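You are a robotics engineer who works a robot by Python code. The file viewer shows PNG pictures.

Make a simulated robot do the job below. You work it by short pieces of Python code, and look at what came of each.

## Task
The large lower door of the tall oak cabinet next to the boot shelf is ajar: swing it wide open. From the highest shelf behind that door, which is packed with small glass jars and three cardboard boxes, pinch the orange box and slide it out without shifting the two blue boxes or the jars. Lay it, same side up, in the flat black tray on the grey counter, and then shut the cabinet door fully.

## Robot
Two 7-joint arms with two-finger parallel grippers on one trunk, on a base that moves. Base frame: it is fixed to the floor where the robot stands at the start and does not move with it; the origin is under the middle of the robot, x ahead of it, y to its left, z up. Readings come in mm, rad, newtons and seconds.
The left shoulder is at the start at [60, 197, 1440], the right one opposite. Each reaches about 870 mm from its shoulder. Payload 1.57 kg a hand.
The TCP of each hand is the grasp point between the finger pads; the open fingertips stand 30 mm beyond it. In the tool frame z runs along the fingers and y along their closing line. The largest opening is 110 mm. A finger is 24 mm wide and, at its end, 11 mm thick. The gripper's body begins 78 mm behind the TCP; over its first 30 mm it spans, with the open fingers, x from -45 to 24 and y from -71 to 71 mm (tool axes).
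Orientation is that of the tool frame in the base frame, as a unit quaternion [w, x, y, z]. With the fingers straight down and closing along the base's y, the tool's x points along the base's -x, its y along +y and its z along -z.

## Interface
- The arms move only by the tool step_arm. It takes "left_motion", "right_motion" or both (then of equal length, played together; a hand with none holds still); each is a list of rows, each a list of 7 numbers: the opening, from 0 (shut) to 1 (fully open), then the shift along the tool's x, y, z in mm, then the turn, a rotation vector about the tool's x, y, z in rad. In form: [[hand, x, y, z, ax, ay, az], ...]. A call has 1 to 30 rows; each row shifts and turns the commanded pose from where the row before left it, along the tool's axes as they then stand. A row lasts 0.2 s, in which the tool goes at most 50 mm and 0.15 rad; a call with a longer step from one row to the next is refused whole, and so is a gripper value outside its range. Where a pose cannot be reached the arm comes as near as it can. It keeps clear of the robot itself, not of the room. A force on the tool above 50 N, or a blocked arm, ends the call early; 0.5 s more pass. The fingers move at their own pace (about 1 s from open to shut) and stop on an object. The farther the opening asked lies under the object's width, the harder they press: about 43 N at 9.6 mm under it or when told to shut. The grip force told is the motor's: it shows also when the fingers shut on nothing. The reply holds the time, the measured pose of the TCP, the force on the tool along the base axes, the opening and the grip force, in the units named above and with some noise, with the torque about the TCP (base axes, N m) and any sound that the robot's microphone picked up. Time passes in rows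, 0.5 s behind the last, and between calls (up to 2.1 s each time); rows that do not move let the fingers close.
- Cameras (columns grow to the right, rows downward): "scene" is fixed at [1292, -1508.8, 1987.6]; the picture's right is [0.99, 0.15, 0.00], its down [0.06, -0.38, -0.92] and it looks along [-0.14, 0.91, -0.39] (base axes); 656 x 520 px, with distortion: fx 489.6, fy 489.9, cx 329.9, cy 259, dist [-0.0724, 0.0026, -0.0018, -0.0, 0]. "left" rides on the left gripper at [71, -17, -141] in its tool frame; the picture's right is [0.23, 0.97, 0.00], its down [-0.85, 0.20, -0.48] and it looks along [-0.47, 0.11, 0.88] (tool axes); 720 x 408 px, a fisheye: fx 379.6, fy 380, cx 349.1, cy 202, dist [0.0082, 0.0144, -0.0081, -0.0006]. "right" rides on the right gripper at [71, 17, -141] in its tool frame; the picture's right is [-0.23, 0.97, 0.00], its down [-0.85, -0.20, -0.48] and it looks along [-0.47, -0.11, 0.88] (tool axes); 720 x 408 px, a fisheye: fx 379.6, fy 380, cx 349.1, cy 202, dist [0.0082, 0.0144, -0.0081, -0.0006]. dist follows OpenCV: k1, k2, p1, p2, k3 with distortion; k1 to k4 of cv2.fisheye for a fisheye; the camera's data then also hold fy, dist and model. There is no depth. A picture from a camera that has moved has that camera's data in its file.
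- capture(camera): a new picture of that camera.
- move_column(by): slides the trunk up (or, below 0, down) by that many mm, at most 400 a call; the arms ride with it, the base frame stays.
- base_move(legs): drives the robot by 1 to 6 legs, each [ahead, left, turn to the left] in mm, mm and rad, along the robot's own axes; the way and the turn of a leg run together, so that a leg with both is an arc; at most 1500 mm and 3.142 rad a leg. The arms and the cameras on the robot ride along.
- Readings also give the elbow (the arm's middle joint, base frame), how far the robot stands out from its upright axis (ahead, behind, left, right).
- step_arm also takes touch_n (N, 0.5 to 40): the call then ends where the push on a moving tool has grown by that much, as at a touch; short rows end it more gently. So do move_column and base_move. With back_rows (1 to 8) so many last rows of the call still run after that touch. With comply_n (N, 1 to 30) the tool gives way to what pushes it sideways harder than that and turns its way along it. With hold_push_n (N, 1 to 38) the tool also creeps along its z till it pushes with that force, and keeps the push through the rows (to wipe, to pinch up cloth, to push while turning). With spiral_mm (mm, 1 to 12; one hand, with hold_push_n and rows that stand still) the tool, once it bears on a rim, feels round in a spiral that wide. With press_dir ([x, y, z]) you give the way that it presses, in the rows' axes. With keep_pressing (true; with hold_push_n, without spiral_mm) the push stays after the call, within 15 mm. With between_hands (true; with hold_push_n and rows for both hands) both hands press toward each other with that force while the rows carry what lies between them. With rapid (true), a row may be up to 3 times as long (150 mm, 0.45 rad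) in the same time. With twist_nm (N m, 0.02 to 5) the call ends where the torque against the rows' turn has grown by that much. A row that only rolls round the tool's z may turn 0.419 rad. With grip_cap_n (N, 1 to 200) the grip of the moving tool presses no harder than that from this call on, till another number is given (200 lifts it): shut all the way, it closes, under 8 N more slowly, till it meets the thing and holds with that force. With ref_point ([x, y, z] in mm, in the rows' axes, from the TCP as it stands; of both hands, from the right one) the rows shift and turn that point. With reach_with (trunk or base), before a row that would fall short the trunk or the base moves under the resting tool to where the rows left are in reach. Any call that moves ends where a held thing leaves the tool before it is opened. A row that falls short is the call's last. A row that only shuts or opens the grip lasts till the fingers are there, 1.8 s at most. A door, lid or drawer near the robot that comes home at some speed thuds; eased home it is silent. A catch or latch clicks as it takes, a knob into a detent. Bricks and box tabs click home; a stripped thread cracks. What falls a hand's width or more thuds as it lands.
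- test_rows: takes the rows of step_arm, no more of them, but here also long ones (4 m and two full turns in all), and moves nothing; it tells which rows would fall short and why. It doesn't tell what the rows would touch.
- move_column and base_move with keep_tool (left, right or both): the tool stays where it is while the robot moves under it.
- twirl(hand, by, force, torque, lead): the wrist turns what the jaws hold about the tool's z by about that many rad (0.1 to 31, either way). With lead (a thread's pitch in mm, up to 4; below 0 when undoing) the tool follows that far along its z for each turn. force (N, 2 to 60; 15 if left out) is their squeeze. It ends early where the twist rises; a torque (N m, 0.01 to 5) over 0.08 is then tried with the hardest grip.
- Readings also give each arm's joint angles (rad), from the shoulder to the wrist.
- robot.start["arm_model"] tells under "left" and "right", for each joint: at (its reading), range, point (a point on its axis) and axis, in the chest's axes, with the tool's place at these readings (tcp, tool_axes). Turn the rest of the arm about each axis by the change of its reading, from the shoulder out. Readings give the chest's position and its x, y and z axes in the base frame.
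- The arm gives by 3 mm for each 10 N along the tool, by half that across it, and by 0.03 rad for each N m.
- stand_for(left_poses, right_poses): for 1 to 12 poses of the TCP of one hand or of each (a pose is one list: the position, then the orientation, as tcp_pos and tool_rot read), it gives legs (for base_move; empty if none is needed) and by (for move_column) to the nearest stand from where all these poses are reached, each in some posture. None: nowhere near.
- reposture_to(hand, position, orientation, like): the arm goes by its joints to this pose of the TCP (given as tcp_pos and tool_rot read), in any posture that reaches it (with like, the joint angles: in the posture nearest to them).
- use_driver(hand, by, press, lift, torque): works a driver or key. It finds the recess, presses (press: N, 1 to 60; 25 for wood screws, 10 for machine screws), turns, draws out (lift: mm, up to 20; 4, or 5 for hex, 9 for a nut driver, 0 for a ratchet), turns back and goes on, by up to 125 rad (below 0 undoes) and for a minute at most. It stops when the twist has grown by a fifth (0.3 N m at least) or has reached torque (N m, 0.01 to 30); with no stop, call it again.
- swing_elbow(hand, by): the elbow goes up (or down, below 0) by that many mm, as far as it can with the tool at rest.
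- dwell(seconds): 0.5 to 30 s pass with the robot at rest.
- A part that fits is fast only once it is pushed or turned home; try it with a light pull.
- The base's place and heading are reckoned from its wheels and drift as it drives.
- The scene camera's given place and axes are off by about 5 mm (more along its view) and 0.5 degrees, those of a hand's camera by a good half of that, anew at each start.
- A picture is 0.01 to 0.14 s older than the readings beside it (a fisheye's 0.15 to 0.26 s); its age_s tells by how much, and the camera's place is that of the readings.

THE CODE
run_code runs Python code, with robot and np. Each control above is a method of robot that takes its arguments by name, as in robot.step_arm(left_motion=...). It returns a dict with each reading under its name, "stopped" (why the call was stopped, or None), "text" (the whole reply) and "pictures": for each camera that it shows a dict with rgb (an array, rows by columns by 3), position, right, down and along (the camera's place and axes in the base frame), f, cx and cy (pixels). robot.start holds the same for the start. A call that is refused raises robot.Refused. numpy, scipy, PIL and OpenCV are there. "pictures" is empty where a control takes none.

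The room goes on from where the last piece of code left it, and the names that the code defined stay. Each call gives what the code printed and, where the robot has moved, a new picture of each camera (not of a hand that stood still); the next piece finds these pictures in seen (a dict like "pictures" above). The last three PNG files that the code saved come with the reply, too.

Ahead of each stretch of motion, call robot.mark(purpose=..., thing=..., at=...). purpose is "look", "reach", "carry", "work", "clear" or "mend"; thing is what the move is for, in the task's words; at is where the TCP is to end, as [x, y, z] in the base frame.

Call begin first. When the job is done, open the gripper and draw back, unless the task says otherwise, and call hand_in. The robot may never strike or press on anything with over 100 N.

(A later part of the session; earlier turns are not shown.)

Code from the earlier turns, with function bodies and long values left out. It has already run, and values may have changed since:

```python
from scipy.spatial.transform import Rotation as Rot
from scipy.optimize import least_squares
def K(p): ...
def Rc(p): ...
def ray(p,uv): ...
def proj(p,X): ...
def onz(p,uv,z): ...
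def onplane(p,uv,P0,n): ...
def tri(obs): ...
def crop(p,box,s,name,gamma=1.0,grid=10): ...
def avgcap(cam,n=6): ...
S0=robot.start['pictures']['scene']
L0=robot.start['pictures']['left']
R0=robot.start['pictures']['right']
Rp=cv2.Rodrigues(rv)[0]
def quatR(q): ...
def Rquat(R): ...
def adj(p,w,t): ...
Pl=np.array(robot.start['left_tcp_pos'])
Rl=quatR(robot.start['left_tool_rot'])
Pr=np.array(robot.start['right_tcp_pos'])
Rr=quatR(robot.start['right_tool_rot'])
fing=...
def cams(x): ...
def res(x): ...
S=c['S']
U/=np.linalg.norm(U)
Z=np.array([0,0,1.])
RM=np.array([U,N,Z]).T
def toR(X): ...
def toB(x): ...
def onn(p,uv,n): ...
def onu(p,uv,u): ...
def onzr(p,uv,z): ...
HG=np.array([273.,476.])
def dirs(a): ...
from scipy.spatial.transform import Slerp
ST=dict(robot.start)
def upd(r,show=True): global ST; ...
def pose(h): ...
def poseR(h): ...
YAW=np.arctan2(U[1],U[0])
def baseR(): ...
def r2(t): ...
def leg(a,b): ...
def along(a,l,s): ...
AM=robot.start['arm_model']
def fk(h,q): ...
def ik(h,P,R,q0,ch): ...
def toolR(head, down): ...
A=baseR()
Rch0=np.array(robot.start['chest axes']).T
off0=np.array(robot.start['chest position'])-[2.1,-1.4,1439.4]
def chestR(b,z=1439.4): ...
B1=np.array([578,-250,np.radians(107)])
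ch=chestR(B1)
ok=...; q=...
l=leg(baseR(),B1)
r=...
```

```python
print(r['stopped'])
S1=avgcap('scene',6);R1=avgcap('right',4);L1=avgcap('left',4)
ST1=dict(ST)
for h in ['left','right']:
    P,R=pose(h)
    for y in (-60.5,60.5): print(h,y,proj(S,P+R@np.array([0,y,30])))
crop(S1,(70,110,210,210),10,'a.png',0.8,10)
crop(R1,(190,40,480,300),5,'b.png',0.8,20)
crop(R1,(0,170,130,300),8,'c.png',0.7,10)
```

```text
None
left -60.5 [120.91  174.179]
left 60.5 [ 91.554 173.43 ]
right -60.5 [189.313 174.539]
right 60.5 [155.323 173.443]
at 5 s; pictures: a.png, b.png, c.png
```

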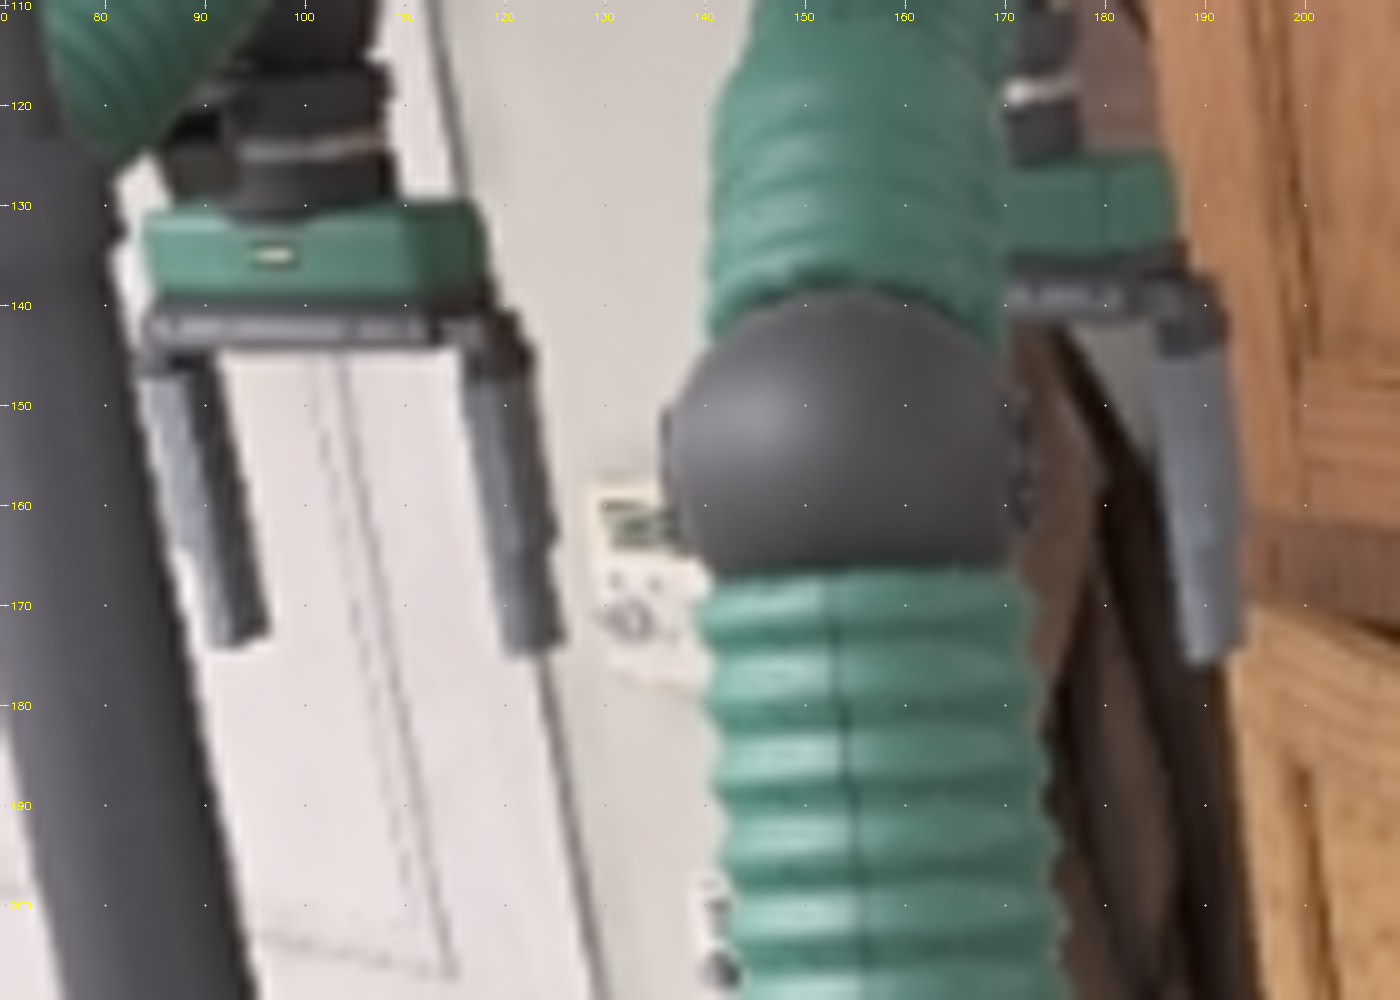

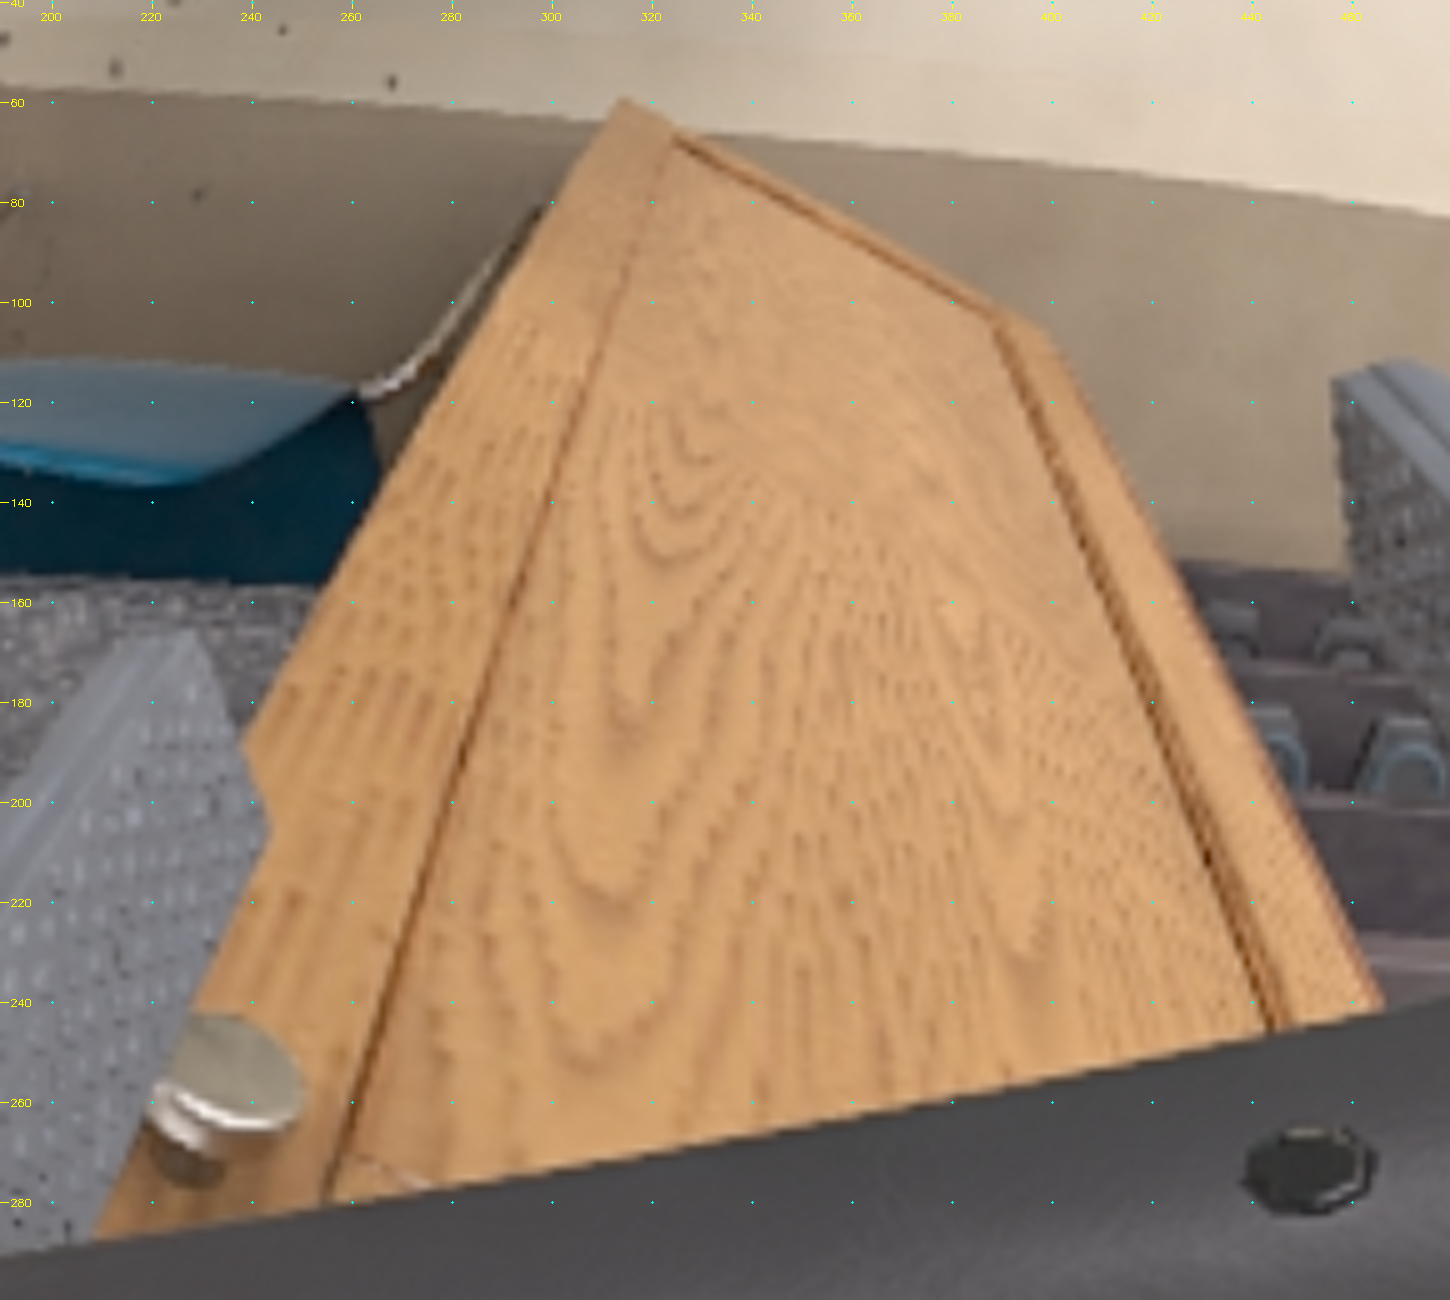

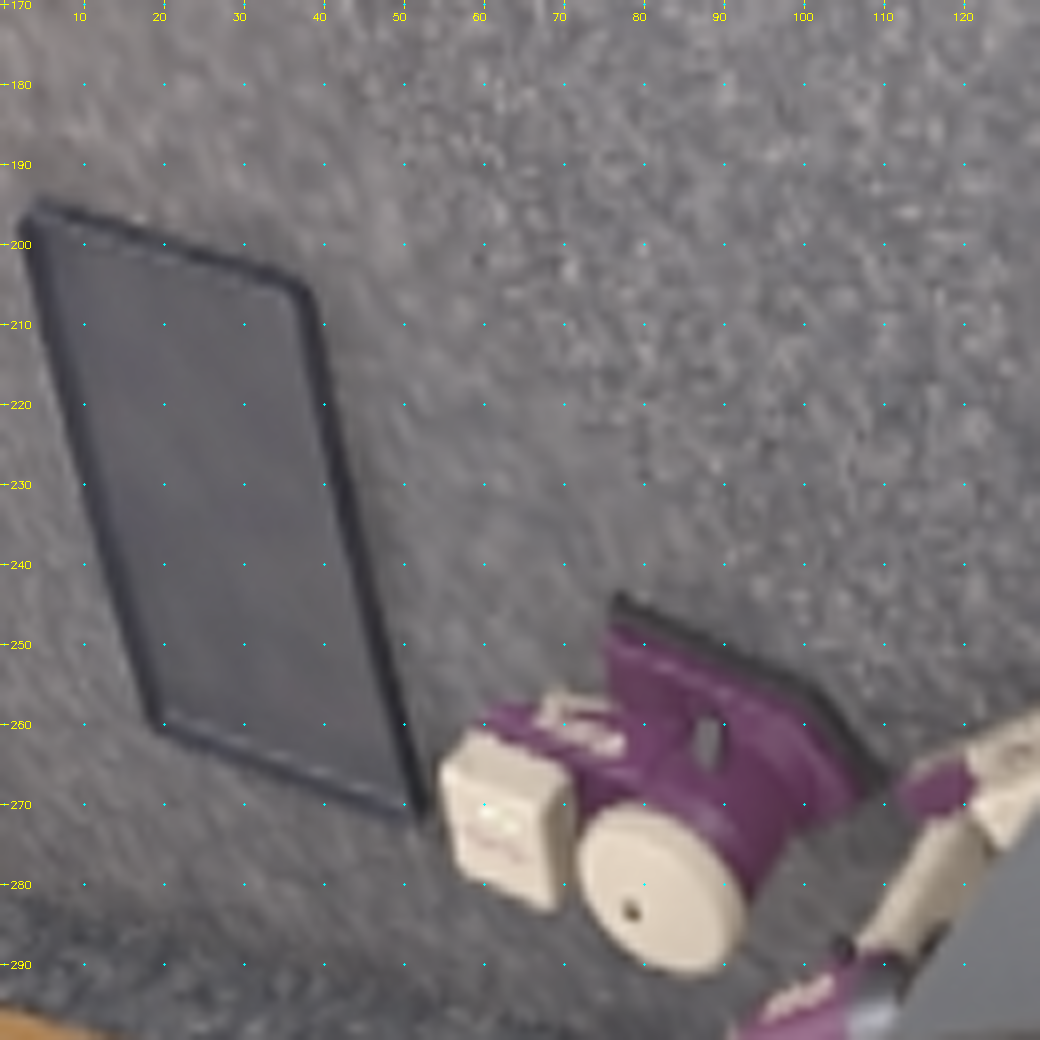

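```python
PIC={'S':(S0,'S',None),'L0':(L0,'L',0),'R0':(R0,'R',0),'L1':(L1,'L',1),'R1':(R1,'R',1)}
EPC={0:np.zeros(3),1:np.array([447.4,-429.6,0])}
CORR=dict(
 dth=[('S',(191.6,170)),('L0',(535,128))],
 pth=[('S',(198,186)),('L0',(445,139)),('R0',(700,128))],
 dbf=[('S',(267,495)),('R0',(389,96)),('R1',(314,59)),('L1',(242,15))],
 dbh=[('S',(228,442)),('R0',(445,19)),('L0',(378,28)),('R1',(398,105))],
 pbf=[('S',(260,479)),('R0',(395,88)),('L0',(299,75)),('R1',(324.5,66))],
 t1=[('S',(508.5,364.5)),('R1',(37,206.5))],t2=[('S',(534,329.5)),('R1',(51,273.5))],t3=[('S',(579.5,343)),('R1',(18,261))],t4=[('S',(558.5,382)),('R1',(2,197))],
 knob=[('S',(228.8,198.8)),('R1',(237,252.5))],
 sand=[('S',(472.6,303)),('R1',(78.5,283.4))],
 cf=[('R0',(390,205)),('R1',(191,80))])
FING=[(0,X,uv) for X,uv in fing]
P,R=pose('left'); FING+=[(1,P+R@[0,-60.5,30],(123,174.5)),(1,P+R@[0,60.5,30],(93.5,173.5))]
P,R=pose('right'); FING+=[(1,P+R@[0,-60.5,30],(191,175))]
def drift(x,ep):
    if not ep: return np.eye(3),np.zeros(3)
    d=x[15+3*ep:18+3*ep]; Rz=Rot.from_euler('z',d[2]).as_matrix(); return Rz,EPC[ep]-Rz@EPC[ep]+[d[0],d[1],0]
def mk(p,R,t):
    q=dict(p); q['right'],q['down'],q['along']=R.T; q['position']=t; return q
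def hcam(x,p,k):
    i=6 if k=='L' else 12; R=Rc(p); return mk(p,R@Rot.from_rotvec(x[i:i+3]).as_matrix(),p['position']+R@x[i+3:i+6])
def allcams(x,ref=0):
    out={}; Rr_,tr_=drift(x,ref)
    for n,(p,k,ep) in PIC.items():
        q=adj(p,x[:3],x[3:6]) if k=='S' else hcam(x,p,k); Rz,t=drift(x,ep)
        out[n]=mk(q,Rr_.T@Rz@Rc(q),Rr_.T@(Rz@q['position']+t-tr_))
    return out
def res(x):
    c=allcams(x); r=list((Rc(c['S'])@Rp)[:2,1]/0.002)
    for ep,X,uv in FING:
        Rz,t=drift(x,ep); r+=list((proj(c['S'],Rz@X+t)-uv)/0.5)
    for o in CORR.values():
        X,er=tri([(c[k],uv) for k,uv in o])
        for (k,uv) in o: r+=list((proj(c[k],X)-uv)/(0.7 if k=='S' else 1.5))
    return np.r_[r,x/sig(len(x))]
def sig(n): return np.array([.009]*3+[5]*3+[.005]*3+[3]*3+[.005]*3+[3]*3+[15,15,.02]*((n-18)//3))
sol=least_squares(res,np.zeros(21),x_scale=sig(21)); XB=sol.x; print(XB,sol.cost)
C=allcams(XB,1)
for n,o in CORR.items():
    X,er=tri([(C[k],uv) for k,uv in o]); print(n,toR(X).round(1),er)
print('wall yaw',np.degrees(np.arctan2(*(RM.T@Rc(C['S'])@Rp)[[1,0],0])))
```

```text
[-0.008  0.015 -0.001 -1.009 -1.637 -0.152  0.004 -0.003 -0.003  0.049
 -3.06  -1.277 -0.003  0.005  0.001 -1.244  0.39   3.351  5.295 -5.35
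 -0.01 ] 11.855734962642915
dth [ 257.5  474.6 1553.1] [array([ 0.1, -0.1]), array([-0.2, -0.6])]
pth [ 307.9  452.  1499.1] [array([ 0.3, -0.5]), array([ 0.5, -0.5]), array([-1.7, -1. ])]
dbf [651.3 293.9 112.7] [array([-0.2,  0.5]), array([ 0.2, -0.3]), array([ 1.5, -0.2]), array([-1.8, -0.3])]
dbh [260.9 474.8 106.8] [array([ 0. , -0.1]), array([-0.9, -0. ]), array([0.4, 0.3]), array([0.1, 0.2])]
pbf [605.4 308.4 179.4] [array([-0.3,  0.2]), array([1. , 1.7]), array([ 0.7, -0.8]), array([ 0.4, -1.1])]
t1 [1550.2  659.8  922.6] [array([-0.3,  0.5]), array([-0.3,  0.5])]
t2 [1593.8  950.8  931.4] [array([ 0.1, -0.2]), array([ 0.1, -0.2])]
t3 [1771.   920.   934.6] [array([-0.,  0.]), array([-0.,  0.])]
t4 [1729.4  632.2  926.8] [array([ 0. , -0.1]), array([ 0. , -0.1])]
knob [ 622.9  279.5 1527.8] [array([-0.1,  0.1]), array([-0.3,  0.5])]
sand [1350.2  865.3 1034.8] [array([ 0.1, -0.3]), array([ 0.2, -0.3])]
cf [1305.3  443.5  -63.3] [array([0.6, 0.1]), array([-0. , -0.7])]
wall yaw 0.5488707486544621
at 5 s; pictures: none, as the robot has not moved
```

```python
from scipy.interpolate import PchipInterpolator, CubicSpline
def ease(n,acc=0.25):
    t=np.linspace(0,1,401); v=np.clip(np.minimum(t,1-t)/acc,0.02,1); s=np.r_[0,np.cumsum((v[1:]+v[:-1])/2)]; return np.interp(np.linspace(0,1,n+1),t,s/s[-1])
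def path(h,wps,n,g0=None,start=None,acc=0.25):
    # wps: (position in room axes, rotation in room axes, opening)
    P0,R0_=start or poseR(h); g0=GR[h] if g0 is None else g0
    Ps=np.array([P0]+[w[0] for w in wps],float); Rs=Rot.from_matrix([R0_]+[w[1] for w in wps]); gs=[g0]+[w[2] for w in wps]
    d=np.maximum(np.linalg.norm(np.diff(Ps,axis=0),axis=1),333*(Rs[:-1].inv()*Rs[1:]).magnitude())+1e-6
    k=np.r_[0,np.cumsum(d)]/d.sum(); k[-1]=1; s=np.clip(ease(n,acc),0,1)
    return PchipInterpolator(k,Ps)(s),Slerp(k,Rs)(s).as_matrix(),np.interp(s,k,gs)
def rows(Ps,Rs,gs):
    return [[float(np.clip(gs[i+1],0,1))]+[float(v) for v in Rs[i].T@(Ps[i+1]-Ps[i])]+[float(v) for v in Rot.from_matrix(Rs[i].T@Rs[i+1]).as_rotvec()] for i in range(len(Ps)-1)]
def peak(rw):
    a=np.array(rw); return np.linalg.norm(a[:,1:4],axis=1).max().round(1),np.linalg.norm(a[:,4:],axis=1).max().round(3)
GR={'left':1.0,'right':1.0}
HG=np.array([258.5,474.6]); a0=np.radians(24.7); e,o=dirs(a0)
KN=np.array([622,279.5,1528.])-5*o
Rk=toolR(np.pi/2-a0,np.radians(68))
pre=KN+4*o-Rk[:,2]*90
lm=rows(*path('left',[(pre,Rk,0.6)],14))
rm=rows(*path('right',[(np.array([820,200,1410.]),toolR(np.radians(105),np.radians(42)),1.0)],14))
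print(pre,peak(lm),peak(rm))
t=robot.test_rows(left_motion=lm,right_motion=rm); print(t['text'])
```

```text
[ 608.33   249.779 1611.447] (np.float64(40.4), np.float64(0.08)) (np.float64(37.2), np.float64(0.08))
right hand would fall short: row 6, 7, 8, 9, 10, 11, 12, 13, 14 (row 6: joint 2 at its end (1 is at the shoulder); short by 37.0 mm and 0.087 rad; the last pose is in reach with the trunk moved by -50.0 mm; with reach_with the robot looks for a place from which the rows are in reach)
at 5 s; pictures: scene
```

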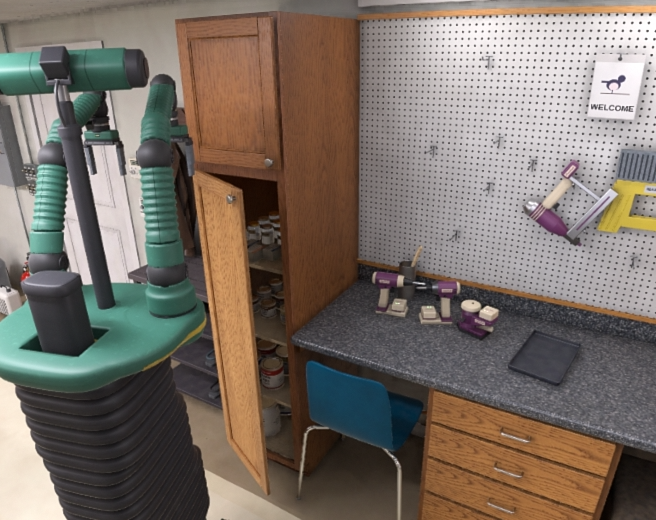

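```python
rm=rows(*path('right',[(np.array([770,190,1580.]),toolR(np.radians(106),np.radians(74)),1.0),(np.array([850,290,1400.]),toolR(np.radians(105),np.radians(46)),1.0)],14))
t=robot.test_rows(left_motion=lm,right_motion=rm); print(peak(rm),t['text'],t.keys())
if 'fall short' not in t['text']:
    robot.mark(purpose='reach',thing='knob of the large lower door',at=list(toB(pre)))
    r=upd(robot.step_arm(left_motion=lm,right_motion=rm)); GR['left']=0.6
```

```text
(np.float64(49.2), np.float64(0.101)) every row is in reach dict_keys(['stopped', 'text', 'every row is in reach', 'pictures'])
clock: 8.8
left_tcp_pos: [657.4, 17.0, 1613.9]
left_tool_rot: [0.176, -0.373, 0.908, 0.072]
left_contact_force: [-0.4, -0.6, -0.1]
left_torque: [0.02, 0.01, 0.0]
left_gripper_width: 65.8
left_grip_force: 0.1
left_joint angles: [-0.625, 0.531, 0.354, 0.67, -0.234, 1.58, 0.103]
left_elbow: [379.4, -223.9, 1688.5]
right_tcp_pos: [902.1, -30.4, 1401.9]
right_tool_rot: [0.279, -0.623, 0.686, 0.252]
right_contact_force: [0.6, -0.5, 0.2]
right_torque: [-0.01, -0.02, -0.04]
right_gripper_width: 109.8
right_grip_force: 0.0
right_joint angles: [0.012, -0.007, -0.862, 2.276, 1.127, 0.593, -1.709]
right_elbow: [676.6, -359.0, 1750.6]
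left joints allow a turn about the tool's z of: [3.142, -2.967]
right joints allow a turn about the tool's z of: [4.712, -1.222]
trunk travel left (down, up): [-935.0, 55.0]
robot x, y, heading: [447.3, -429.5, 1.527]
stands out: [501.0, 298.0, 289.0, 506.0]
chest position: [451.8, -429.2, 1438.7]
chest axes: [[0.0421, 0.9991, -0.0012], [-0.9991, 0.0421, 0.0016], [0.0016, 0.0011, 1.0]]
at 9 s; pictures: scene, right, left
```

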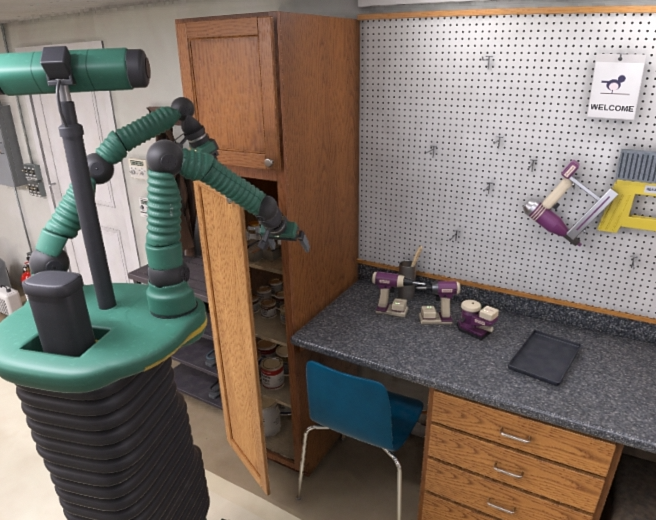

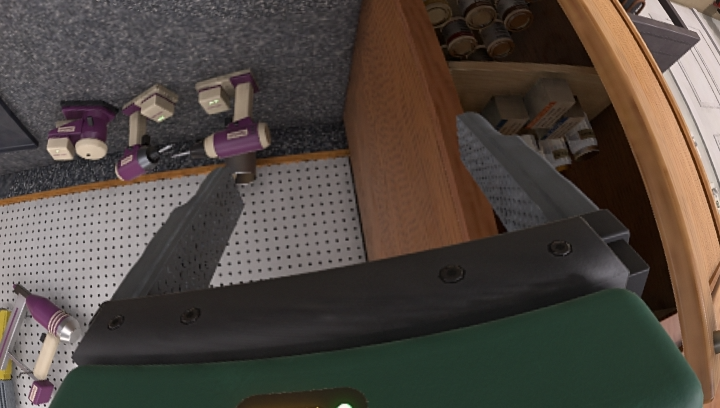

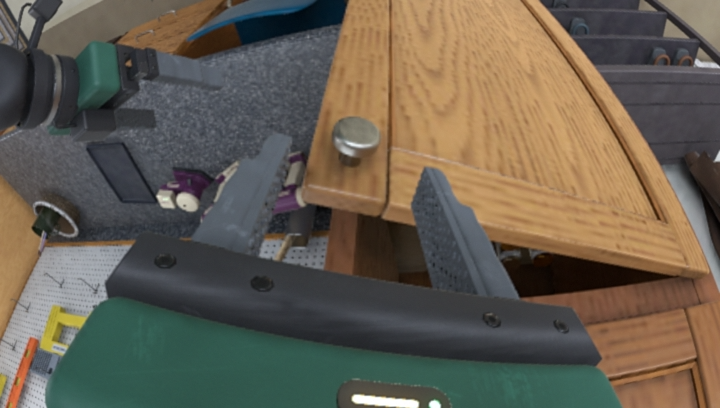

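```python
L2=avgcap('left',4);R2=avgcap('right',8)
crop(L2,(280,90,460,240),7,'a.png',0.9,10)
crop(L2,(560,180,720,380),6,'b.png',0.9,10)
crop(R2,(440,40,630,200),7,'c.png',0.55,10)
print(poseR('left')[0],pre)
```

```text
[ 608.952  248.275 1613.9  ] [ 608.33   249.779 1611.447]
at 9 s; pictures: a.png, b.png, c.png
```

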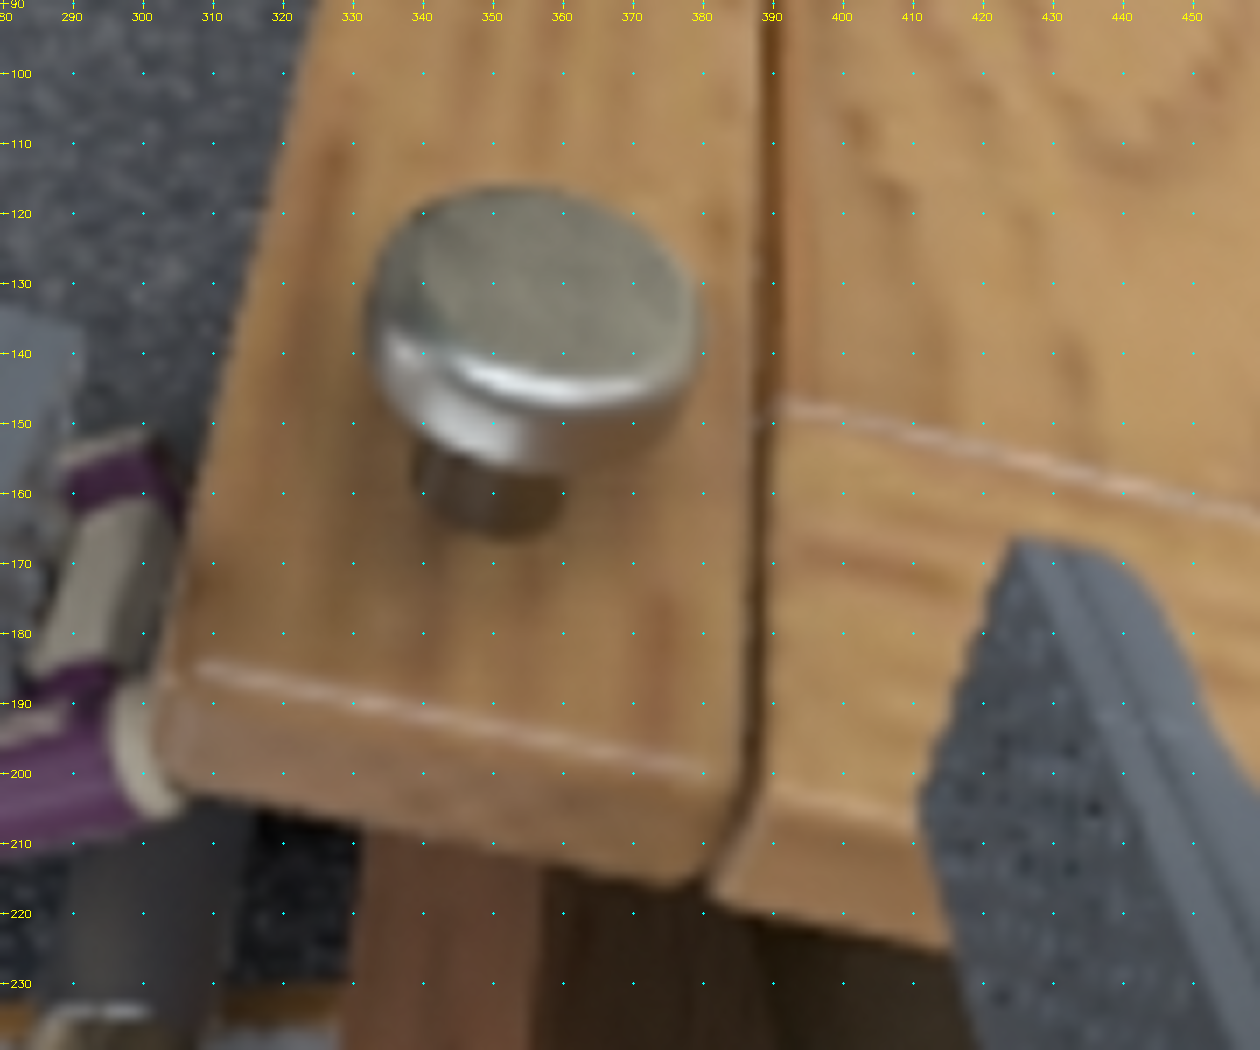

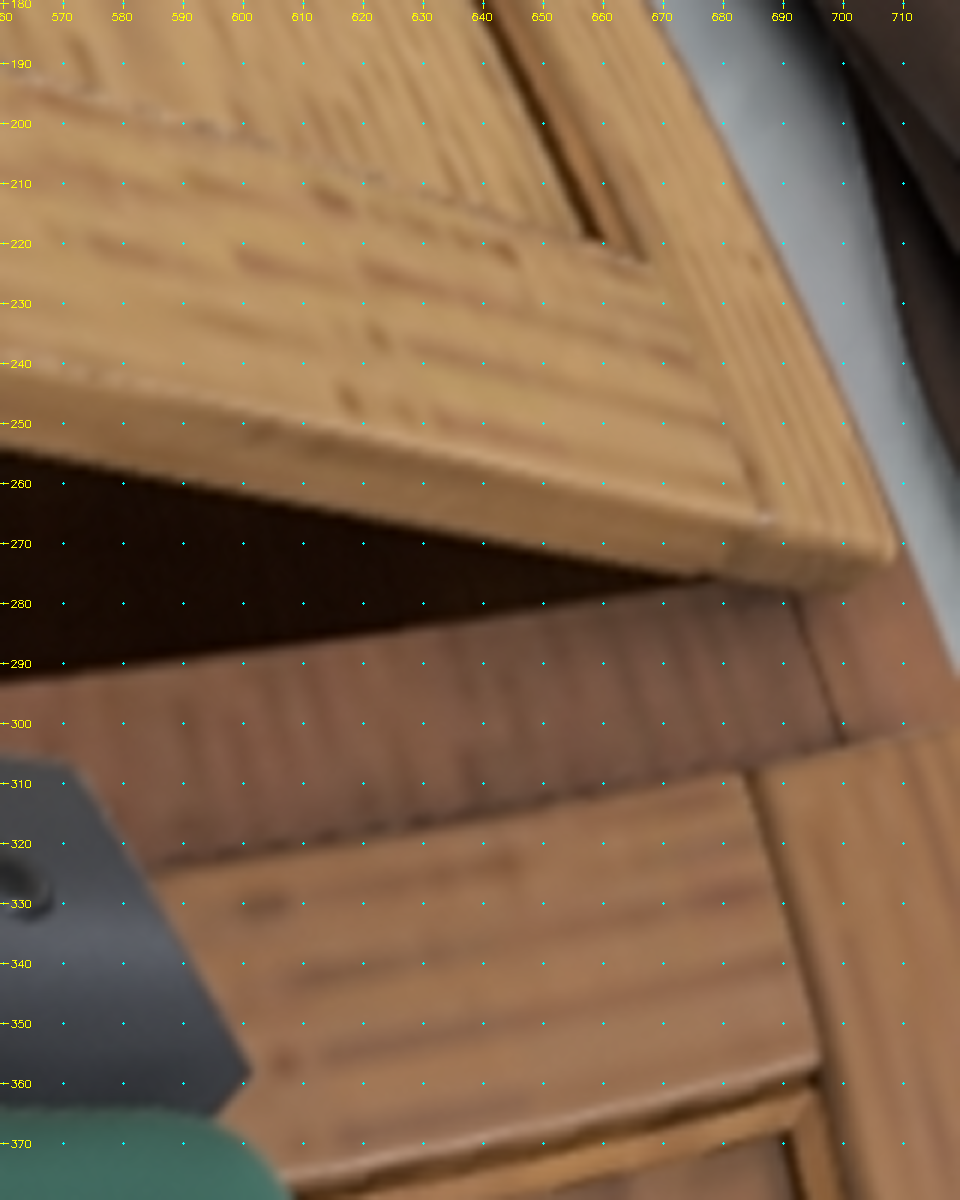

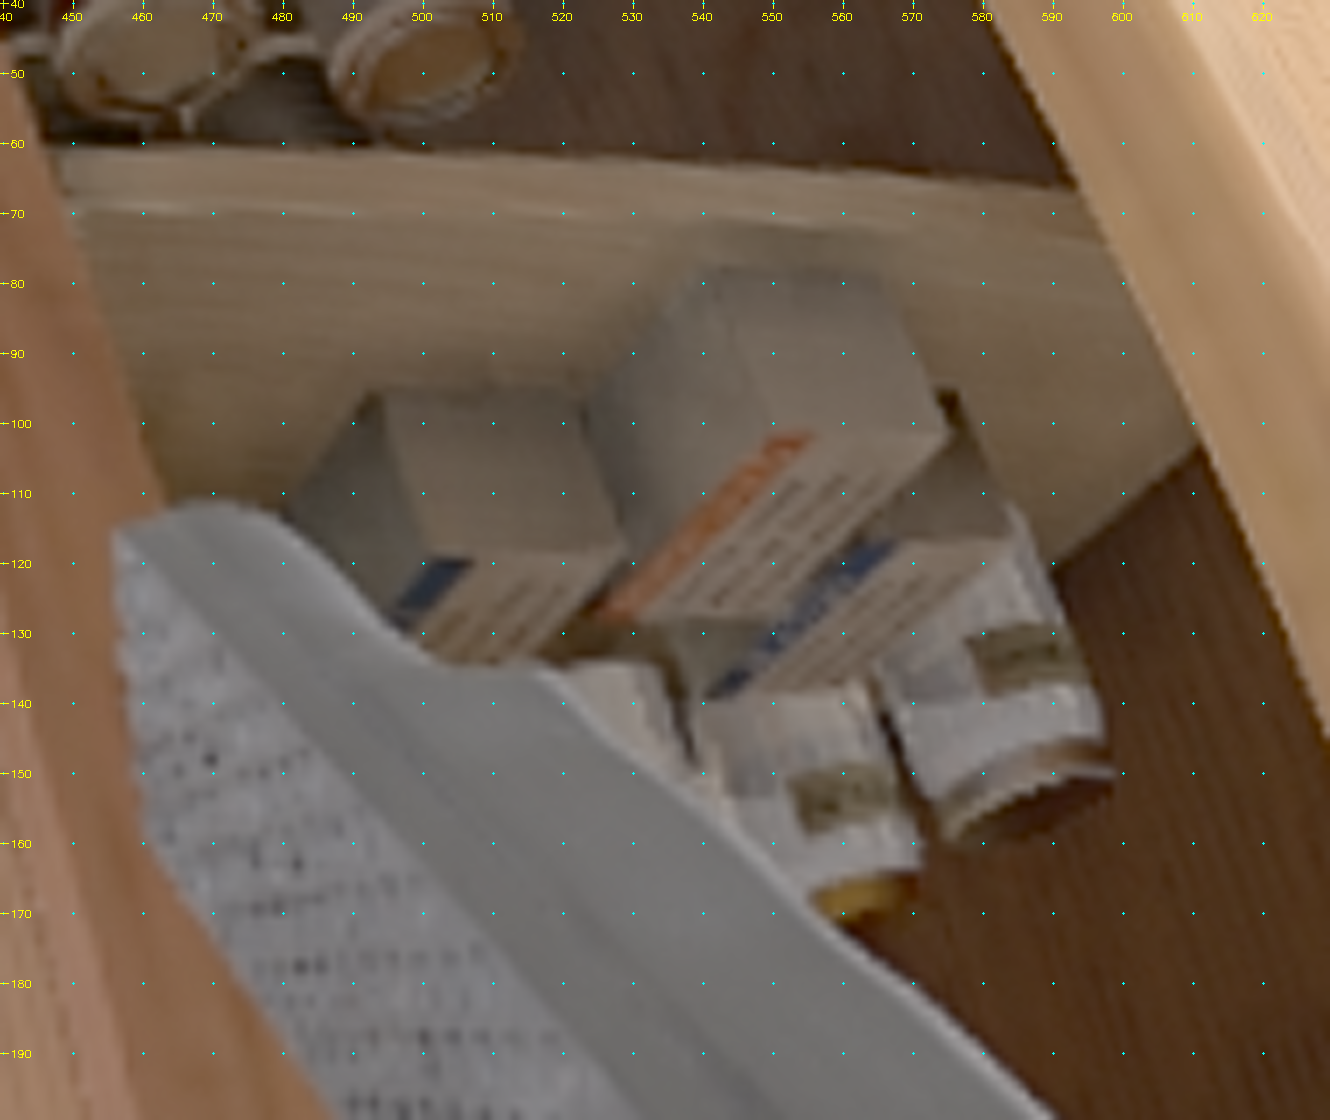

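```python
PIC['L2']=(L2,'L',1);PIC['R2']=(R2,'R',1)
CORR['knob']=[('S',(228.8,198.8)),('R1',(237,252.5)),('L2',(357.5,131.5))]
CORR['dth'].append(('L2',(709,271.5)))
CORR['pth'].append(('L2',(669,224)))
CORR['dtf']=[('S',(238.3,190.3)),('L2',(303,183))]
CORR['ptf']=[('R1',(257,269.5)),('L2',(388.5,147))]
P2,R2_=pose('left')
TIP=[('L',L2,P2+R2_@[12,32.9,30],(424,166)),('L',L2,P2+R2_@[-12,32.9,30],(411,203)),('L',L2,P2+R2_@[12,-32.9,30],(291.5,136.5)),
 ('L',L0,Pl+Rl@[12,55,30],(464,176)),('L',L0,Pl+Rl@[-12,55,30],(449,213)),('L',L0,Pl+Rl@[12,-55,30],(246.5,128)),
 ('R',R0,Pr+Rr@[12,55,30],(456,115)),('R',R0,Pr+Rr@[-12,55,30],(460,160)),('R',R0,Pr+Rr@[12,-55,30],(228.5,166)),('R',R0,Pr+Rr@[-12,-55,30],(243.5,206))]
for k,p,X,uv in TIP: print(k,proj(p,X)-uv,proj(hcam(XB,p,k),X)-uv)
res0=res
def res(x): return np.r_[res0(x),np.concatenate([(proj(hcam(x,p,k),X)-uv)/1.5 for k,p,X,uv in TIP])]
sol=least_squares(res,XB,x_scale=sig(21)); XB=sol.x; print(XB,sol.cost)
C=allcams(XB,1)
for n,o_ in CORR.items():
    X,er=tri([(C[k],uv) for k,uv in o_]); print(n,toR(X).round(1),er)
for k,p,X,uv in TIP: print(k,proj(hcam(XB,p,k),X)-uv)
```

```text
L [-4.824 -3.918] [-4.143  4.415]
L [-6.01   1.135] [-5.391  8.881]
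L [-6.004 -3.731] [-4.502  4.614]
L [-2.684 -8.012] [-2.247  0.214]
L [-3.461 -4.309] [-3.101  3.366]
L [-5.454 -8.498] [-3.725 -0.287]
R [-3.745  6.873] [-1.331  3.321]
R [-2.13   6.809] [0.193 4.042]
R [6.484 4.196] [4.947 1.678]
R [7.202 4.301] [5.972 2.54 ]
[-0.007  0.015 -0.001 -2.205 -1.573 -1.827  0.004 -0.004 -0.001 -1.877
 -1.259 -2.238 -0.003  0.005  0.001  0.028  1.414  7.707  8.701 -7.769
 -0.008] 33.14152909632604
dth [ 257.   475.7 1554.1] [array([ 0.3, -0.3]), array([-0.1, -0.8]), array([ 0.2, -1.1])]
pth [ 307.3  452.3 1499.7] [array([ 0.3, -0.7]), array([ 0.1, -1.4]), array([-0.7, -0.6]), array([-0.5, -1.1])]
dbf [649.5 294.9 115.4] [array([0.1, 0.3]), array([0., 0.]), array([ 1.4, -0.1]), array([-1.2, -0.3])]
dbh [260.2 475.4 109.8] [array([ 0.1, -0.2]), array([-1.2,  0.1]), array([0.6, 0. ]), array([0.1, 0.4])]
pbf [603.5 308.9 182.2] [array([-0.2,  0. ]), array([0.7, 1.9]), array([ 1., -1.]), array([ 0.3, -1.1])]
t1 [1547.1  661.3  919.9] [array([-0.3,  0.5]), array([-0.3,  0.5])]
t2 [1591.3  952.8  928.1] [array([ 0.1, -0.1]), array([ 0.1, -0.1])]
t3 [1768.8  922.2  931. ] [array([-0.1,  0.1]), array([-0.1,  0.1])]
t4 [1726.4  634.   923.5] [array([ 0.1, -0.1]), array([ 0.1, -0.1])]
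knob [ 620.3  279.4 1527.2] [array([-0.2,  0.2]), array([-0.2,  0.2]), array([-0.3,  1.2])]
sand [1347.4  866.7 1032.3] [array([ 0.1, -0.1]), array([ 0.1, -0.2])]
cf [1303.8  445.2  -68.1] [array([0.6, 0.1]), array([-0. , -0.7])]
dtf [ 655.7  291.4 1558. ] [array([-0.2,  0.3]), array([-0.6,  2. ])]
ptf [ 603.7  303.5 1518.1] [array([ 0.3, -1.1]), array([-0.2,  1.6])]
L [-0.416  0.694]
L [-1.643  5.088]
L [0.142 1.026]
L [ 1.067 -3.498]
L [ 0.304 -0.427]
L [ 1.044 -3.781]
R [-1.585 -0.587]
R [0.153 1.391]
R [-0.178 -0.804]
R [1.329 1.027]
at 9 s; pictures: none, as the robot has not moved
```

```python
MT={'L':np.array([71,-17,-141.]),'R':np.array([71,17,-141.])}
MR={'L':Rot.from_matrix([Rl.T@Rc(L0),quatR(ST1['left_tool_rot']).T@Rc(L1),pose('left')[1].T@Rc(L2)]).mean().as_matrix(),
    'R':Rot.from_matrix([Rr.T@Rc(R0),quatR(ST1['right_tool_rot']).T@Rc(R1),pose('right')[1].T@Rc(R2)]).mean().as_matrix()}
print(MR)
def toolfrom(p,k):
    R=Rc(p)@MR[k].T; return p['position']-R@MT[k],R
def tp(k,p,v,uv):
    P,R=toolfrom(p,k); return (k,p,P+R@np.array(v),uv)
def settle(h,n=8):
    k=h[0].upper(); ps=[robot.capture(camera=h)['pictures'][h] for i in range(n)]
    p=mk(ps[-1],Rot.from_matrix([Rc(q) for q in ps]).mean().as_matrix(),np.mean([q['position'] for q in ps],0))
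    p['rgb']=np.mean([q['rgb'].astype(np.float32) for q in ps],0); p['sd']=np.std([q['position'] for q in ps],0)
    P,R=toolfrom(p,k); return p,(toR(P),RM.T@R)
L2,pl=settle('left');R2,pr=settle('right'); print(L2['sd'],pl[0],pr[0],poseR('right')[0])
PIC['L2']=(L2,'L',1);PIC['R2']=(R2,'R',1)
TIP=[tp('L',L2,[12,32.9,30],(424,166)),tp('L',L2,[-12,32.9,30],(411,205)),tp('L',L2,[12,-32.9,30],(291.5,136.5)),
 tp('L',L0,[12,55,30],(464,176)),tp('L',L0,[-12,55,30],(449,213)),tp('L',L0,[12,-55,30],(246.5,128)),
 tp('R',R0,[12,55,30],(456,115)),tp('R',R0,[-12,55,30],(460,160)),tp('R',R0,[12,-55,30],(228.5,166)),tp('R',R0,[-12,-55,30],(243.5,206))]
CORR.pop('ptf',None)
sol=least_squares(res,XB,x_scale=sig(21)); XB=sol.x; print(XB,sol.cost)
C=allcams(XB,1); PT={}
for n,o_ in CORR.items():
    X,er=tri([(C[k],uv) for k,uv in o_]); PT[n]=toR(X); print(n,toR(X).round(1),er)
for k,p,X,uv in TIP: print(k,proj(p,X)-uv,proj(hcam(XB,p,k),X)-uv)
print('knob in tool',pl[1].T@(PT['knob']-pl[0]), 'diam',np.linalg.norm(ray(L2,(331.5,133))-ray(L2,(380.5,138)))*np.linalg.norm(toB(PT['knob'])-C['L2']['position']))
```

```text
{'L': array([[ 0.228, -0.854, -0.467],
       [ 0.974,  0.199,  0.11 ],
       [-0.001, -0.48 ,  0.877]]), 'R': array([[-0.229, -0.854, -0.467],
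       [ 0.974, -0.2  , -0.11 ],
       [ 0.001, -0.48 ,  0.877]])}
[0. 0. 0.] [ 608.19   247.66  1611.593] [ 853.708  292.675 1401.689] [ 854.61  290.43 1401.9 ]
[-0.007  0.016 -0.001 -2.313 -0.569 -1.829  0.004 -0.003 -0.001 -1.334
 -2.623 -1.023 -0.003  0.005  0.002  1.41   0.366  7.019  8.473 -5.93
 -0.007] 22.121154090709197
dth [ 258.2  474.2 1553.6] [array([ 0.2, -0.2]), array([-0. , -0.4]), array([ 0.2, -0.8])]
pth [ 308.1  451.1 1499.4] [array([ 0.3, -0.6]), array([ 0.5, -0.9]), array([-1.2, -0.7]), array([-0.5, -0.6])]
dbf [649.4 293.5 114.2] [array([0. , 0.3]), array([ 0. , -0.1]), array([ 1.4, -0.1]), array([-1.4, -0.2])]
dbh [260.4 474.7 108.9] [array([ 0.1, -0.2]), array([-1.2, -0. ]), array([0.5, 0. ]), array([-0.1,  0.5])]
pbf [603.6 307.7 181.1] [array([-0.2,  0. ]), array([0.7, 1.7]), array([ 1., -1.]), array([ 0.3, -1.1])]
t1 [1548.2  660.1  918.9] [array([-0.3,  0.5]), array([-0.3,  0.5])]
t2 [1592.8  952.   927. ] [array([ 0.1, -0.2]), array([ 0.1, -0.2])]
t3 [1770.3  921.1  930. ] [array([-0.,  0.]), array([-0.,  0.])]
t4 [1727.6  632.5  922.7] [array([ 0.1, -0.2]), array([ 0.1, -0.1])]
knob [ 619.7  279.1 1526.2] [array([-0.3,  0.3]), array([-0.3,  0.3]), array([-0.5,  1.6])]
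sand [1348.5  866.2 1031.2] [array([ 0.1, -0.2]), array([ 0.1, -0.2])]
cf [1301.8  441.7  -63.1] [array([0.7, 0.1]), array([-0. , -0.8])]
dtf [ 655.2  291.2 1556.9] [array([-0.3,  0.4]), array([-0.8,  2.7])]
L [-3.503 -8.256] [ 0.131 -1.073]
L [-4.64  -5.252] [-1.125  1.446]
L [-3.872 -8.121] [ 0.477 -0.839]
L [-2.853 -8.258] [ 0.429 -1.255]
L [-3.478 -4.86 ] [-0.299  1.672]
L [-3.639 -8.385] [ 0.765 -1.234]
R [-0.71   4.408] [-1.369 -0.752]
R [0.758 4.526] [0.351 1.237]
R [8.542 1.722] [-0.083 -0.987]
R [9.202 2.106] [1.442 0.834]
knob in tool [ 0.735  2.593 91.659] diam 31.510200679649994
at 9 s; pictures: none, as the robot has not moved
```

```python
HG=PT['dth'][:2].copy(); a0=np.radians(24.8); e,o=dirs(a0)
KN=PT['knob']-5*o; Rk=toolR(np.pi/2-a0,np.radians(68))
G=KN-Rk@np.array([-3,0,14.])
lm=rows(*path('left',[(G,Rk,0.52)],5,start=pl))+[[0.52,0,0,0,0,0,0],[0,0,0,0,0,0,0]]
print(G,peak(lm))
robot.mark(purpose='reach',thing='knob of the large lower door',at=list(toB(G)))
r=upd(robot.step_arm(left_motion=lm)); GR['left']=0
L3,pl=settle('left',2); print(pl[0])
def arc(st,da,n,g=0,acc=0.25):
    s=ease(n,acc); Hh=np.r_[HG,0]; Rs=Rot.from_euler('z',(-da*s)[:,None]).as_matrix()
    return np.array([Hh+R@(st[0]-Hh) for R in Rs]),np.array([R@st[1] for R in Rs]),np.full(n+1,g)
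sw=arc(pl,np.radians(75),26); lm=rows(*sw); print(peak(lm),sw[0][-1],robot.test_rows(left_motion=lm)['text'])
```

```text
[ 618.459  276.349 1538.084] (np.float64(21.2), np.float64(0.001))
clock: 11.5
left_tcp_pos: [677.1, 40.6, 1539.2]
left_tool_rot: [0.177, -0.373, 0.908, 0.075]
left_contact_force: [-1.9, 1.6, 0.7]
left_mean force: [-0.39, 0.37, -0.23]
left_torque: [0.11, 0.01, 0.08]
left_gripper_width: 31.5
left_grip_force: 43.1
left_joint angles: [-0.588, 0.534, 0.347, 0.927, -0.223, 1.319, 0.12]
left_elbow: [371.0, -217.7, 1689.4]
right_tcp_pos: [900.9, -28.2, 1400.2]
right_tool_rot: [0.279, -0.623, 0.685, 0.253]
right_contact_force: [-0.6, 0.5, 0.5]
right_mean force: [-0.21, -0.15, 0.25]
right_torque: [0.03, -0.01, 0.04]
right_gripper_width: 109.8
right_grip_force: 0.0
right_joint angles: [0.012, -0.005, -0.862, 2.276, 1.127, 0.593, -1.709]
right_elbow: [676.6, -359.0, 1750.6]
left joints allow a turn about the tool's z of: [3.316, -2.967]
trunk travel left (down, up): [-935.0, 55.0]
robot x, y, heading: [447.3, -429.6, 1.527]
stands out: [514.0, 298.0, 288.0, 506.0]
chest position: [450.3, -426.3, 1438.2]
chest axes: [[0.0421, 0.9991, -0.002], [-0.9991, 0.0421, 0.0015], [0.0015, 0.0019, 1.0]]
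[ 618.456  278.042 1537.328]
(np.float64(27.5), np.float64(0.067)) [ 161.961   75.465 1537.328] every row is in reach
at 12 s; pictures: scene, left
```

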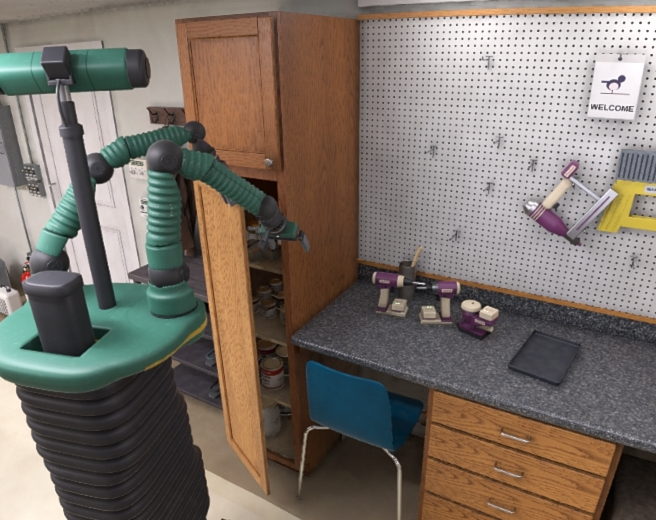

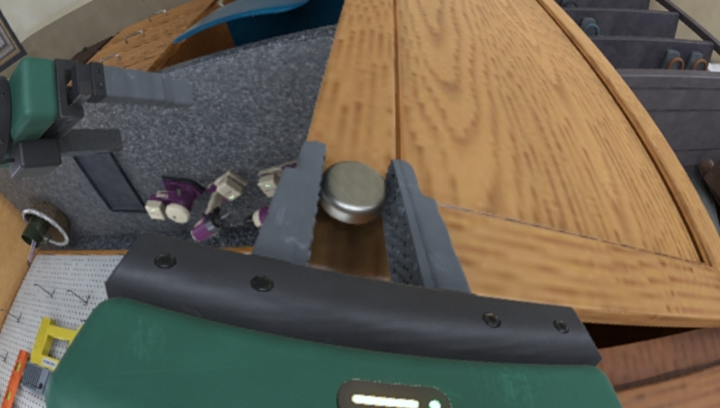

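```python
pl_grip=pl
sw=arc(pl,np.radians(62),22); lm=rows(*sw)
robot.mark(purpose='work',thing='large lower door of the tall oak cabinet',at=list(toB(sw[0][-1])))
r=upd(robot.step_arm(left_motion=lm,comply_n=8))
L4,pl=settle('left',1); print(pl[0],sw[0][-1],np.degrees(Rot.from_matrix(pl[1]@pl_grip[1].T).as_rotvec()))
```

```text
clock: 16.3
left_tcp_pos: [261.4, -33.2, 1539.1]
left_tool_rot: [0.191, 0.155, 0.969, -0.031]
left_contact_force: [0.8, -0.3, 2.0]
left_torque: [-0.19, -0.08, -0.29]
left_gripper_width: 31.5
left_grip_force: 42.7
left_joint angles: [0.126, 0.066, -0.154, 1.564, 0.342, 1.716, -2.112]
left_elbow: [244.0, -308.9, 1746.7]
right_tcp_pos: [902.1, -30.0, 1402.2]
right_tool_rot: [0.279, -0.623, 0.686, 0.252]
right_contact_force: [0.0, -0.3, -1.1]
right_torque: [0.03, 0.02, -0.01]
right_gripper_width: 109.8
right_grip_force: 0.0
right_joint angles: [0.014, 0.0, -0.864, 2.272, 1.131, 0.599, -1.712]
right_elbow: [675.5, -355.6, 1751.4]
left joints allow a turn about the tool's z of: [0.873, -5.061]
trunk travel left (down, up): [-935.0, 55.0]
robot x, y, heading: [447.3, -429.5, 1.527]
stands out: [464.0, 297.0, 351.0, 506.0]
chest position: [448.8, -428.4, 1438.7]
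chest axes: [[0.0421, 0.9991, -0.0009], [-0.9991, 0.0421, 0.0006], [0.0006, 0.0009, 1.0]]
[ 256.321   61.524 1537.492] [ 254.126   64.034 1537.328] [ -0.033  -0.276 -62.911]
at 16 s; pictures: scene, left
```

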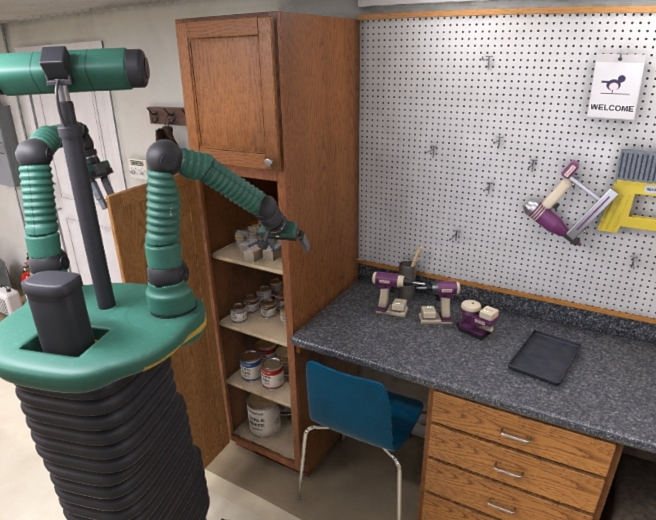

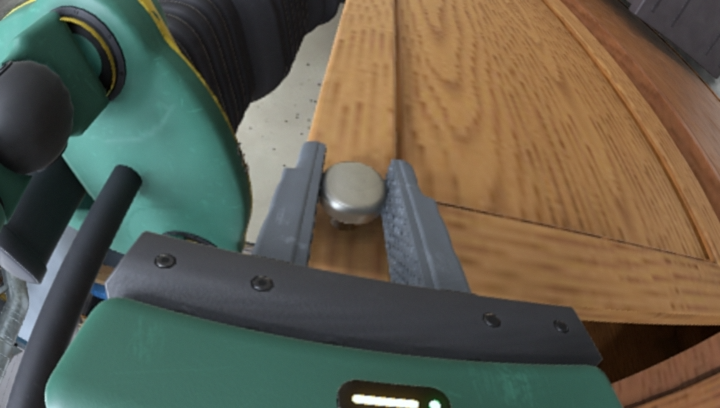

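```python
sw=arc(pl,np.radians(13),8,acc=0.1); lm=rows(*sw); print(robot.test_rows(left_motion=lm)['text'])
robot.mark(purpose='work',thing='large lower door of the tall oak cabinet',at=list(toB(sw[0][-1])))
r=upd(robot.step_arm(left_motion=lm,touch_n=12))
L5,pl=settle('left',1); print(pl[0],sw[0][-1],np.degrees(Rot.from_matrix(pl[1]@pl_grip[1].T).as_rotvec()))
R5,pr=settle('right',8); S5=avgcap('scene',8)
crop(R5,(440,40,660,200),7,'a.png',0.7,10)
crop(S5,(200,200,315,290),12,'b.png',0.7,10)
```

```text
every row is in reach
clock: 20.6
left_tcp_pos: [175.9, 10.6, 1537.7]
left_tool_rot: [0.186, 0.263, 0.945, -0.051]
left_contact_force: [1.4, -0.7, 2.5]
left_torque: [-0.06, 0.01, -0.45]
left_gripper_width: 31.5
left_grip_force: 43.0
left_joint angles: [0.269, 0.353, -0.192, 1.19, 0.304, 1.916, -2.473]
left_elbow: [215.4, -226.4, 1715.4]
right_tcp_pos: [902.1, -29.9, 1402.2]
right_tool_rot: [0.279, -0.623, 0.686, 0.252]
right_contact_force: [0.0, -0.1, -0.2]
right_torque: [0.02, 0.0, 0.0]
right_gripper_width: 109.8
right_grip_force: 0.1
right_joint angles: [0.014, 0.0, -0.864, 2.272, 1.131, 0.599, -1.712]
right_elbow: [675.5, -355.6, 1751.4]
left joints allow a turn about the tool's z of: [0.524, -5.585]
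trunk travel left (down, up): [-935.0, 55.0]
robot x, y, heading: [447.3, -429.6, 1.527]
stands out: [528.0, 297.0, 429.0, 506.0]
chest position: [448.8, -428.1, 1438.7]
chest axes: [[0.0421, 0.9991, -0.0011], [-0.9991, 0.0421, 0.0006], [0.0007, 0.001, 1.0]]
[ 162.789   72.59  1538.126] [ 163.535   72.525 1537.492] [ -0.095  -0.32  -75.718]
at 21 s; pictures: scene, left, a.png, b.png
```

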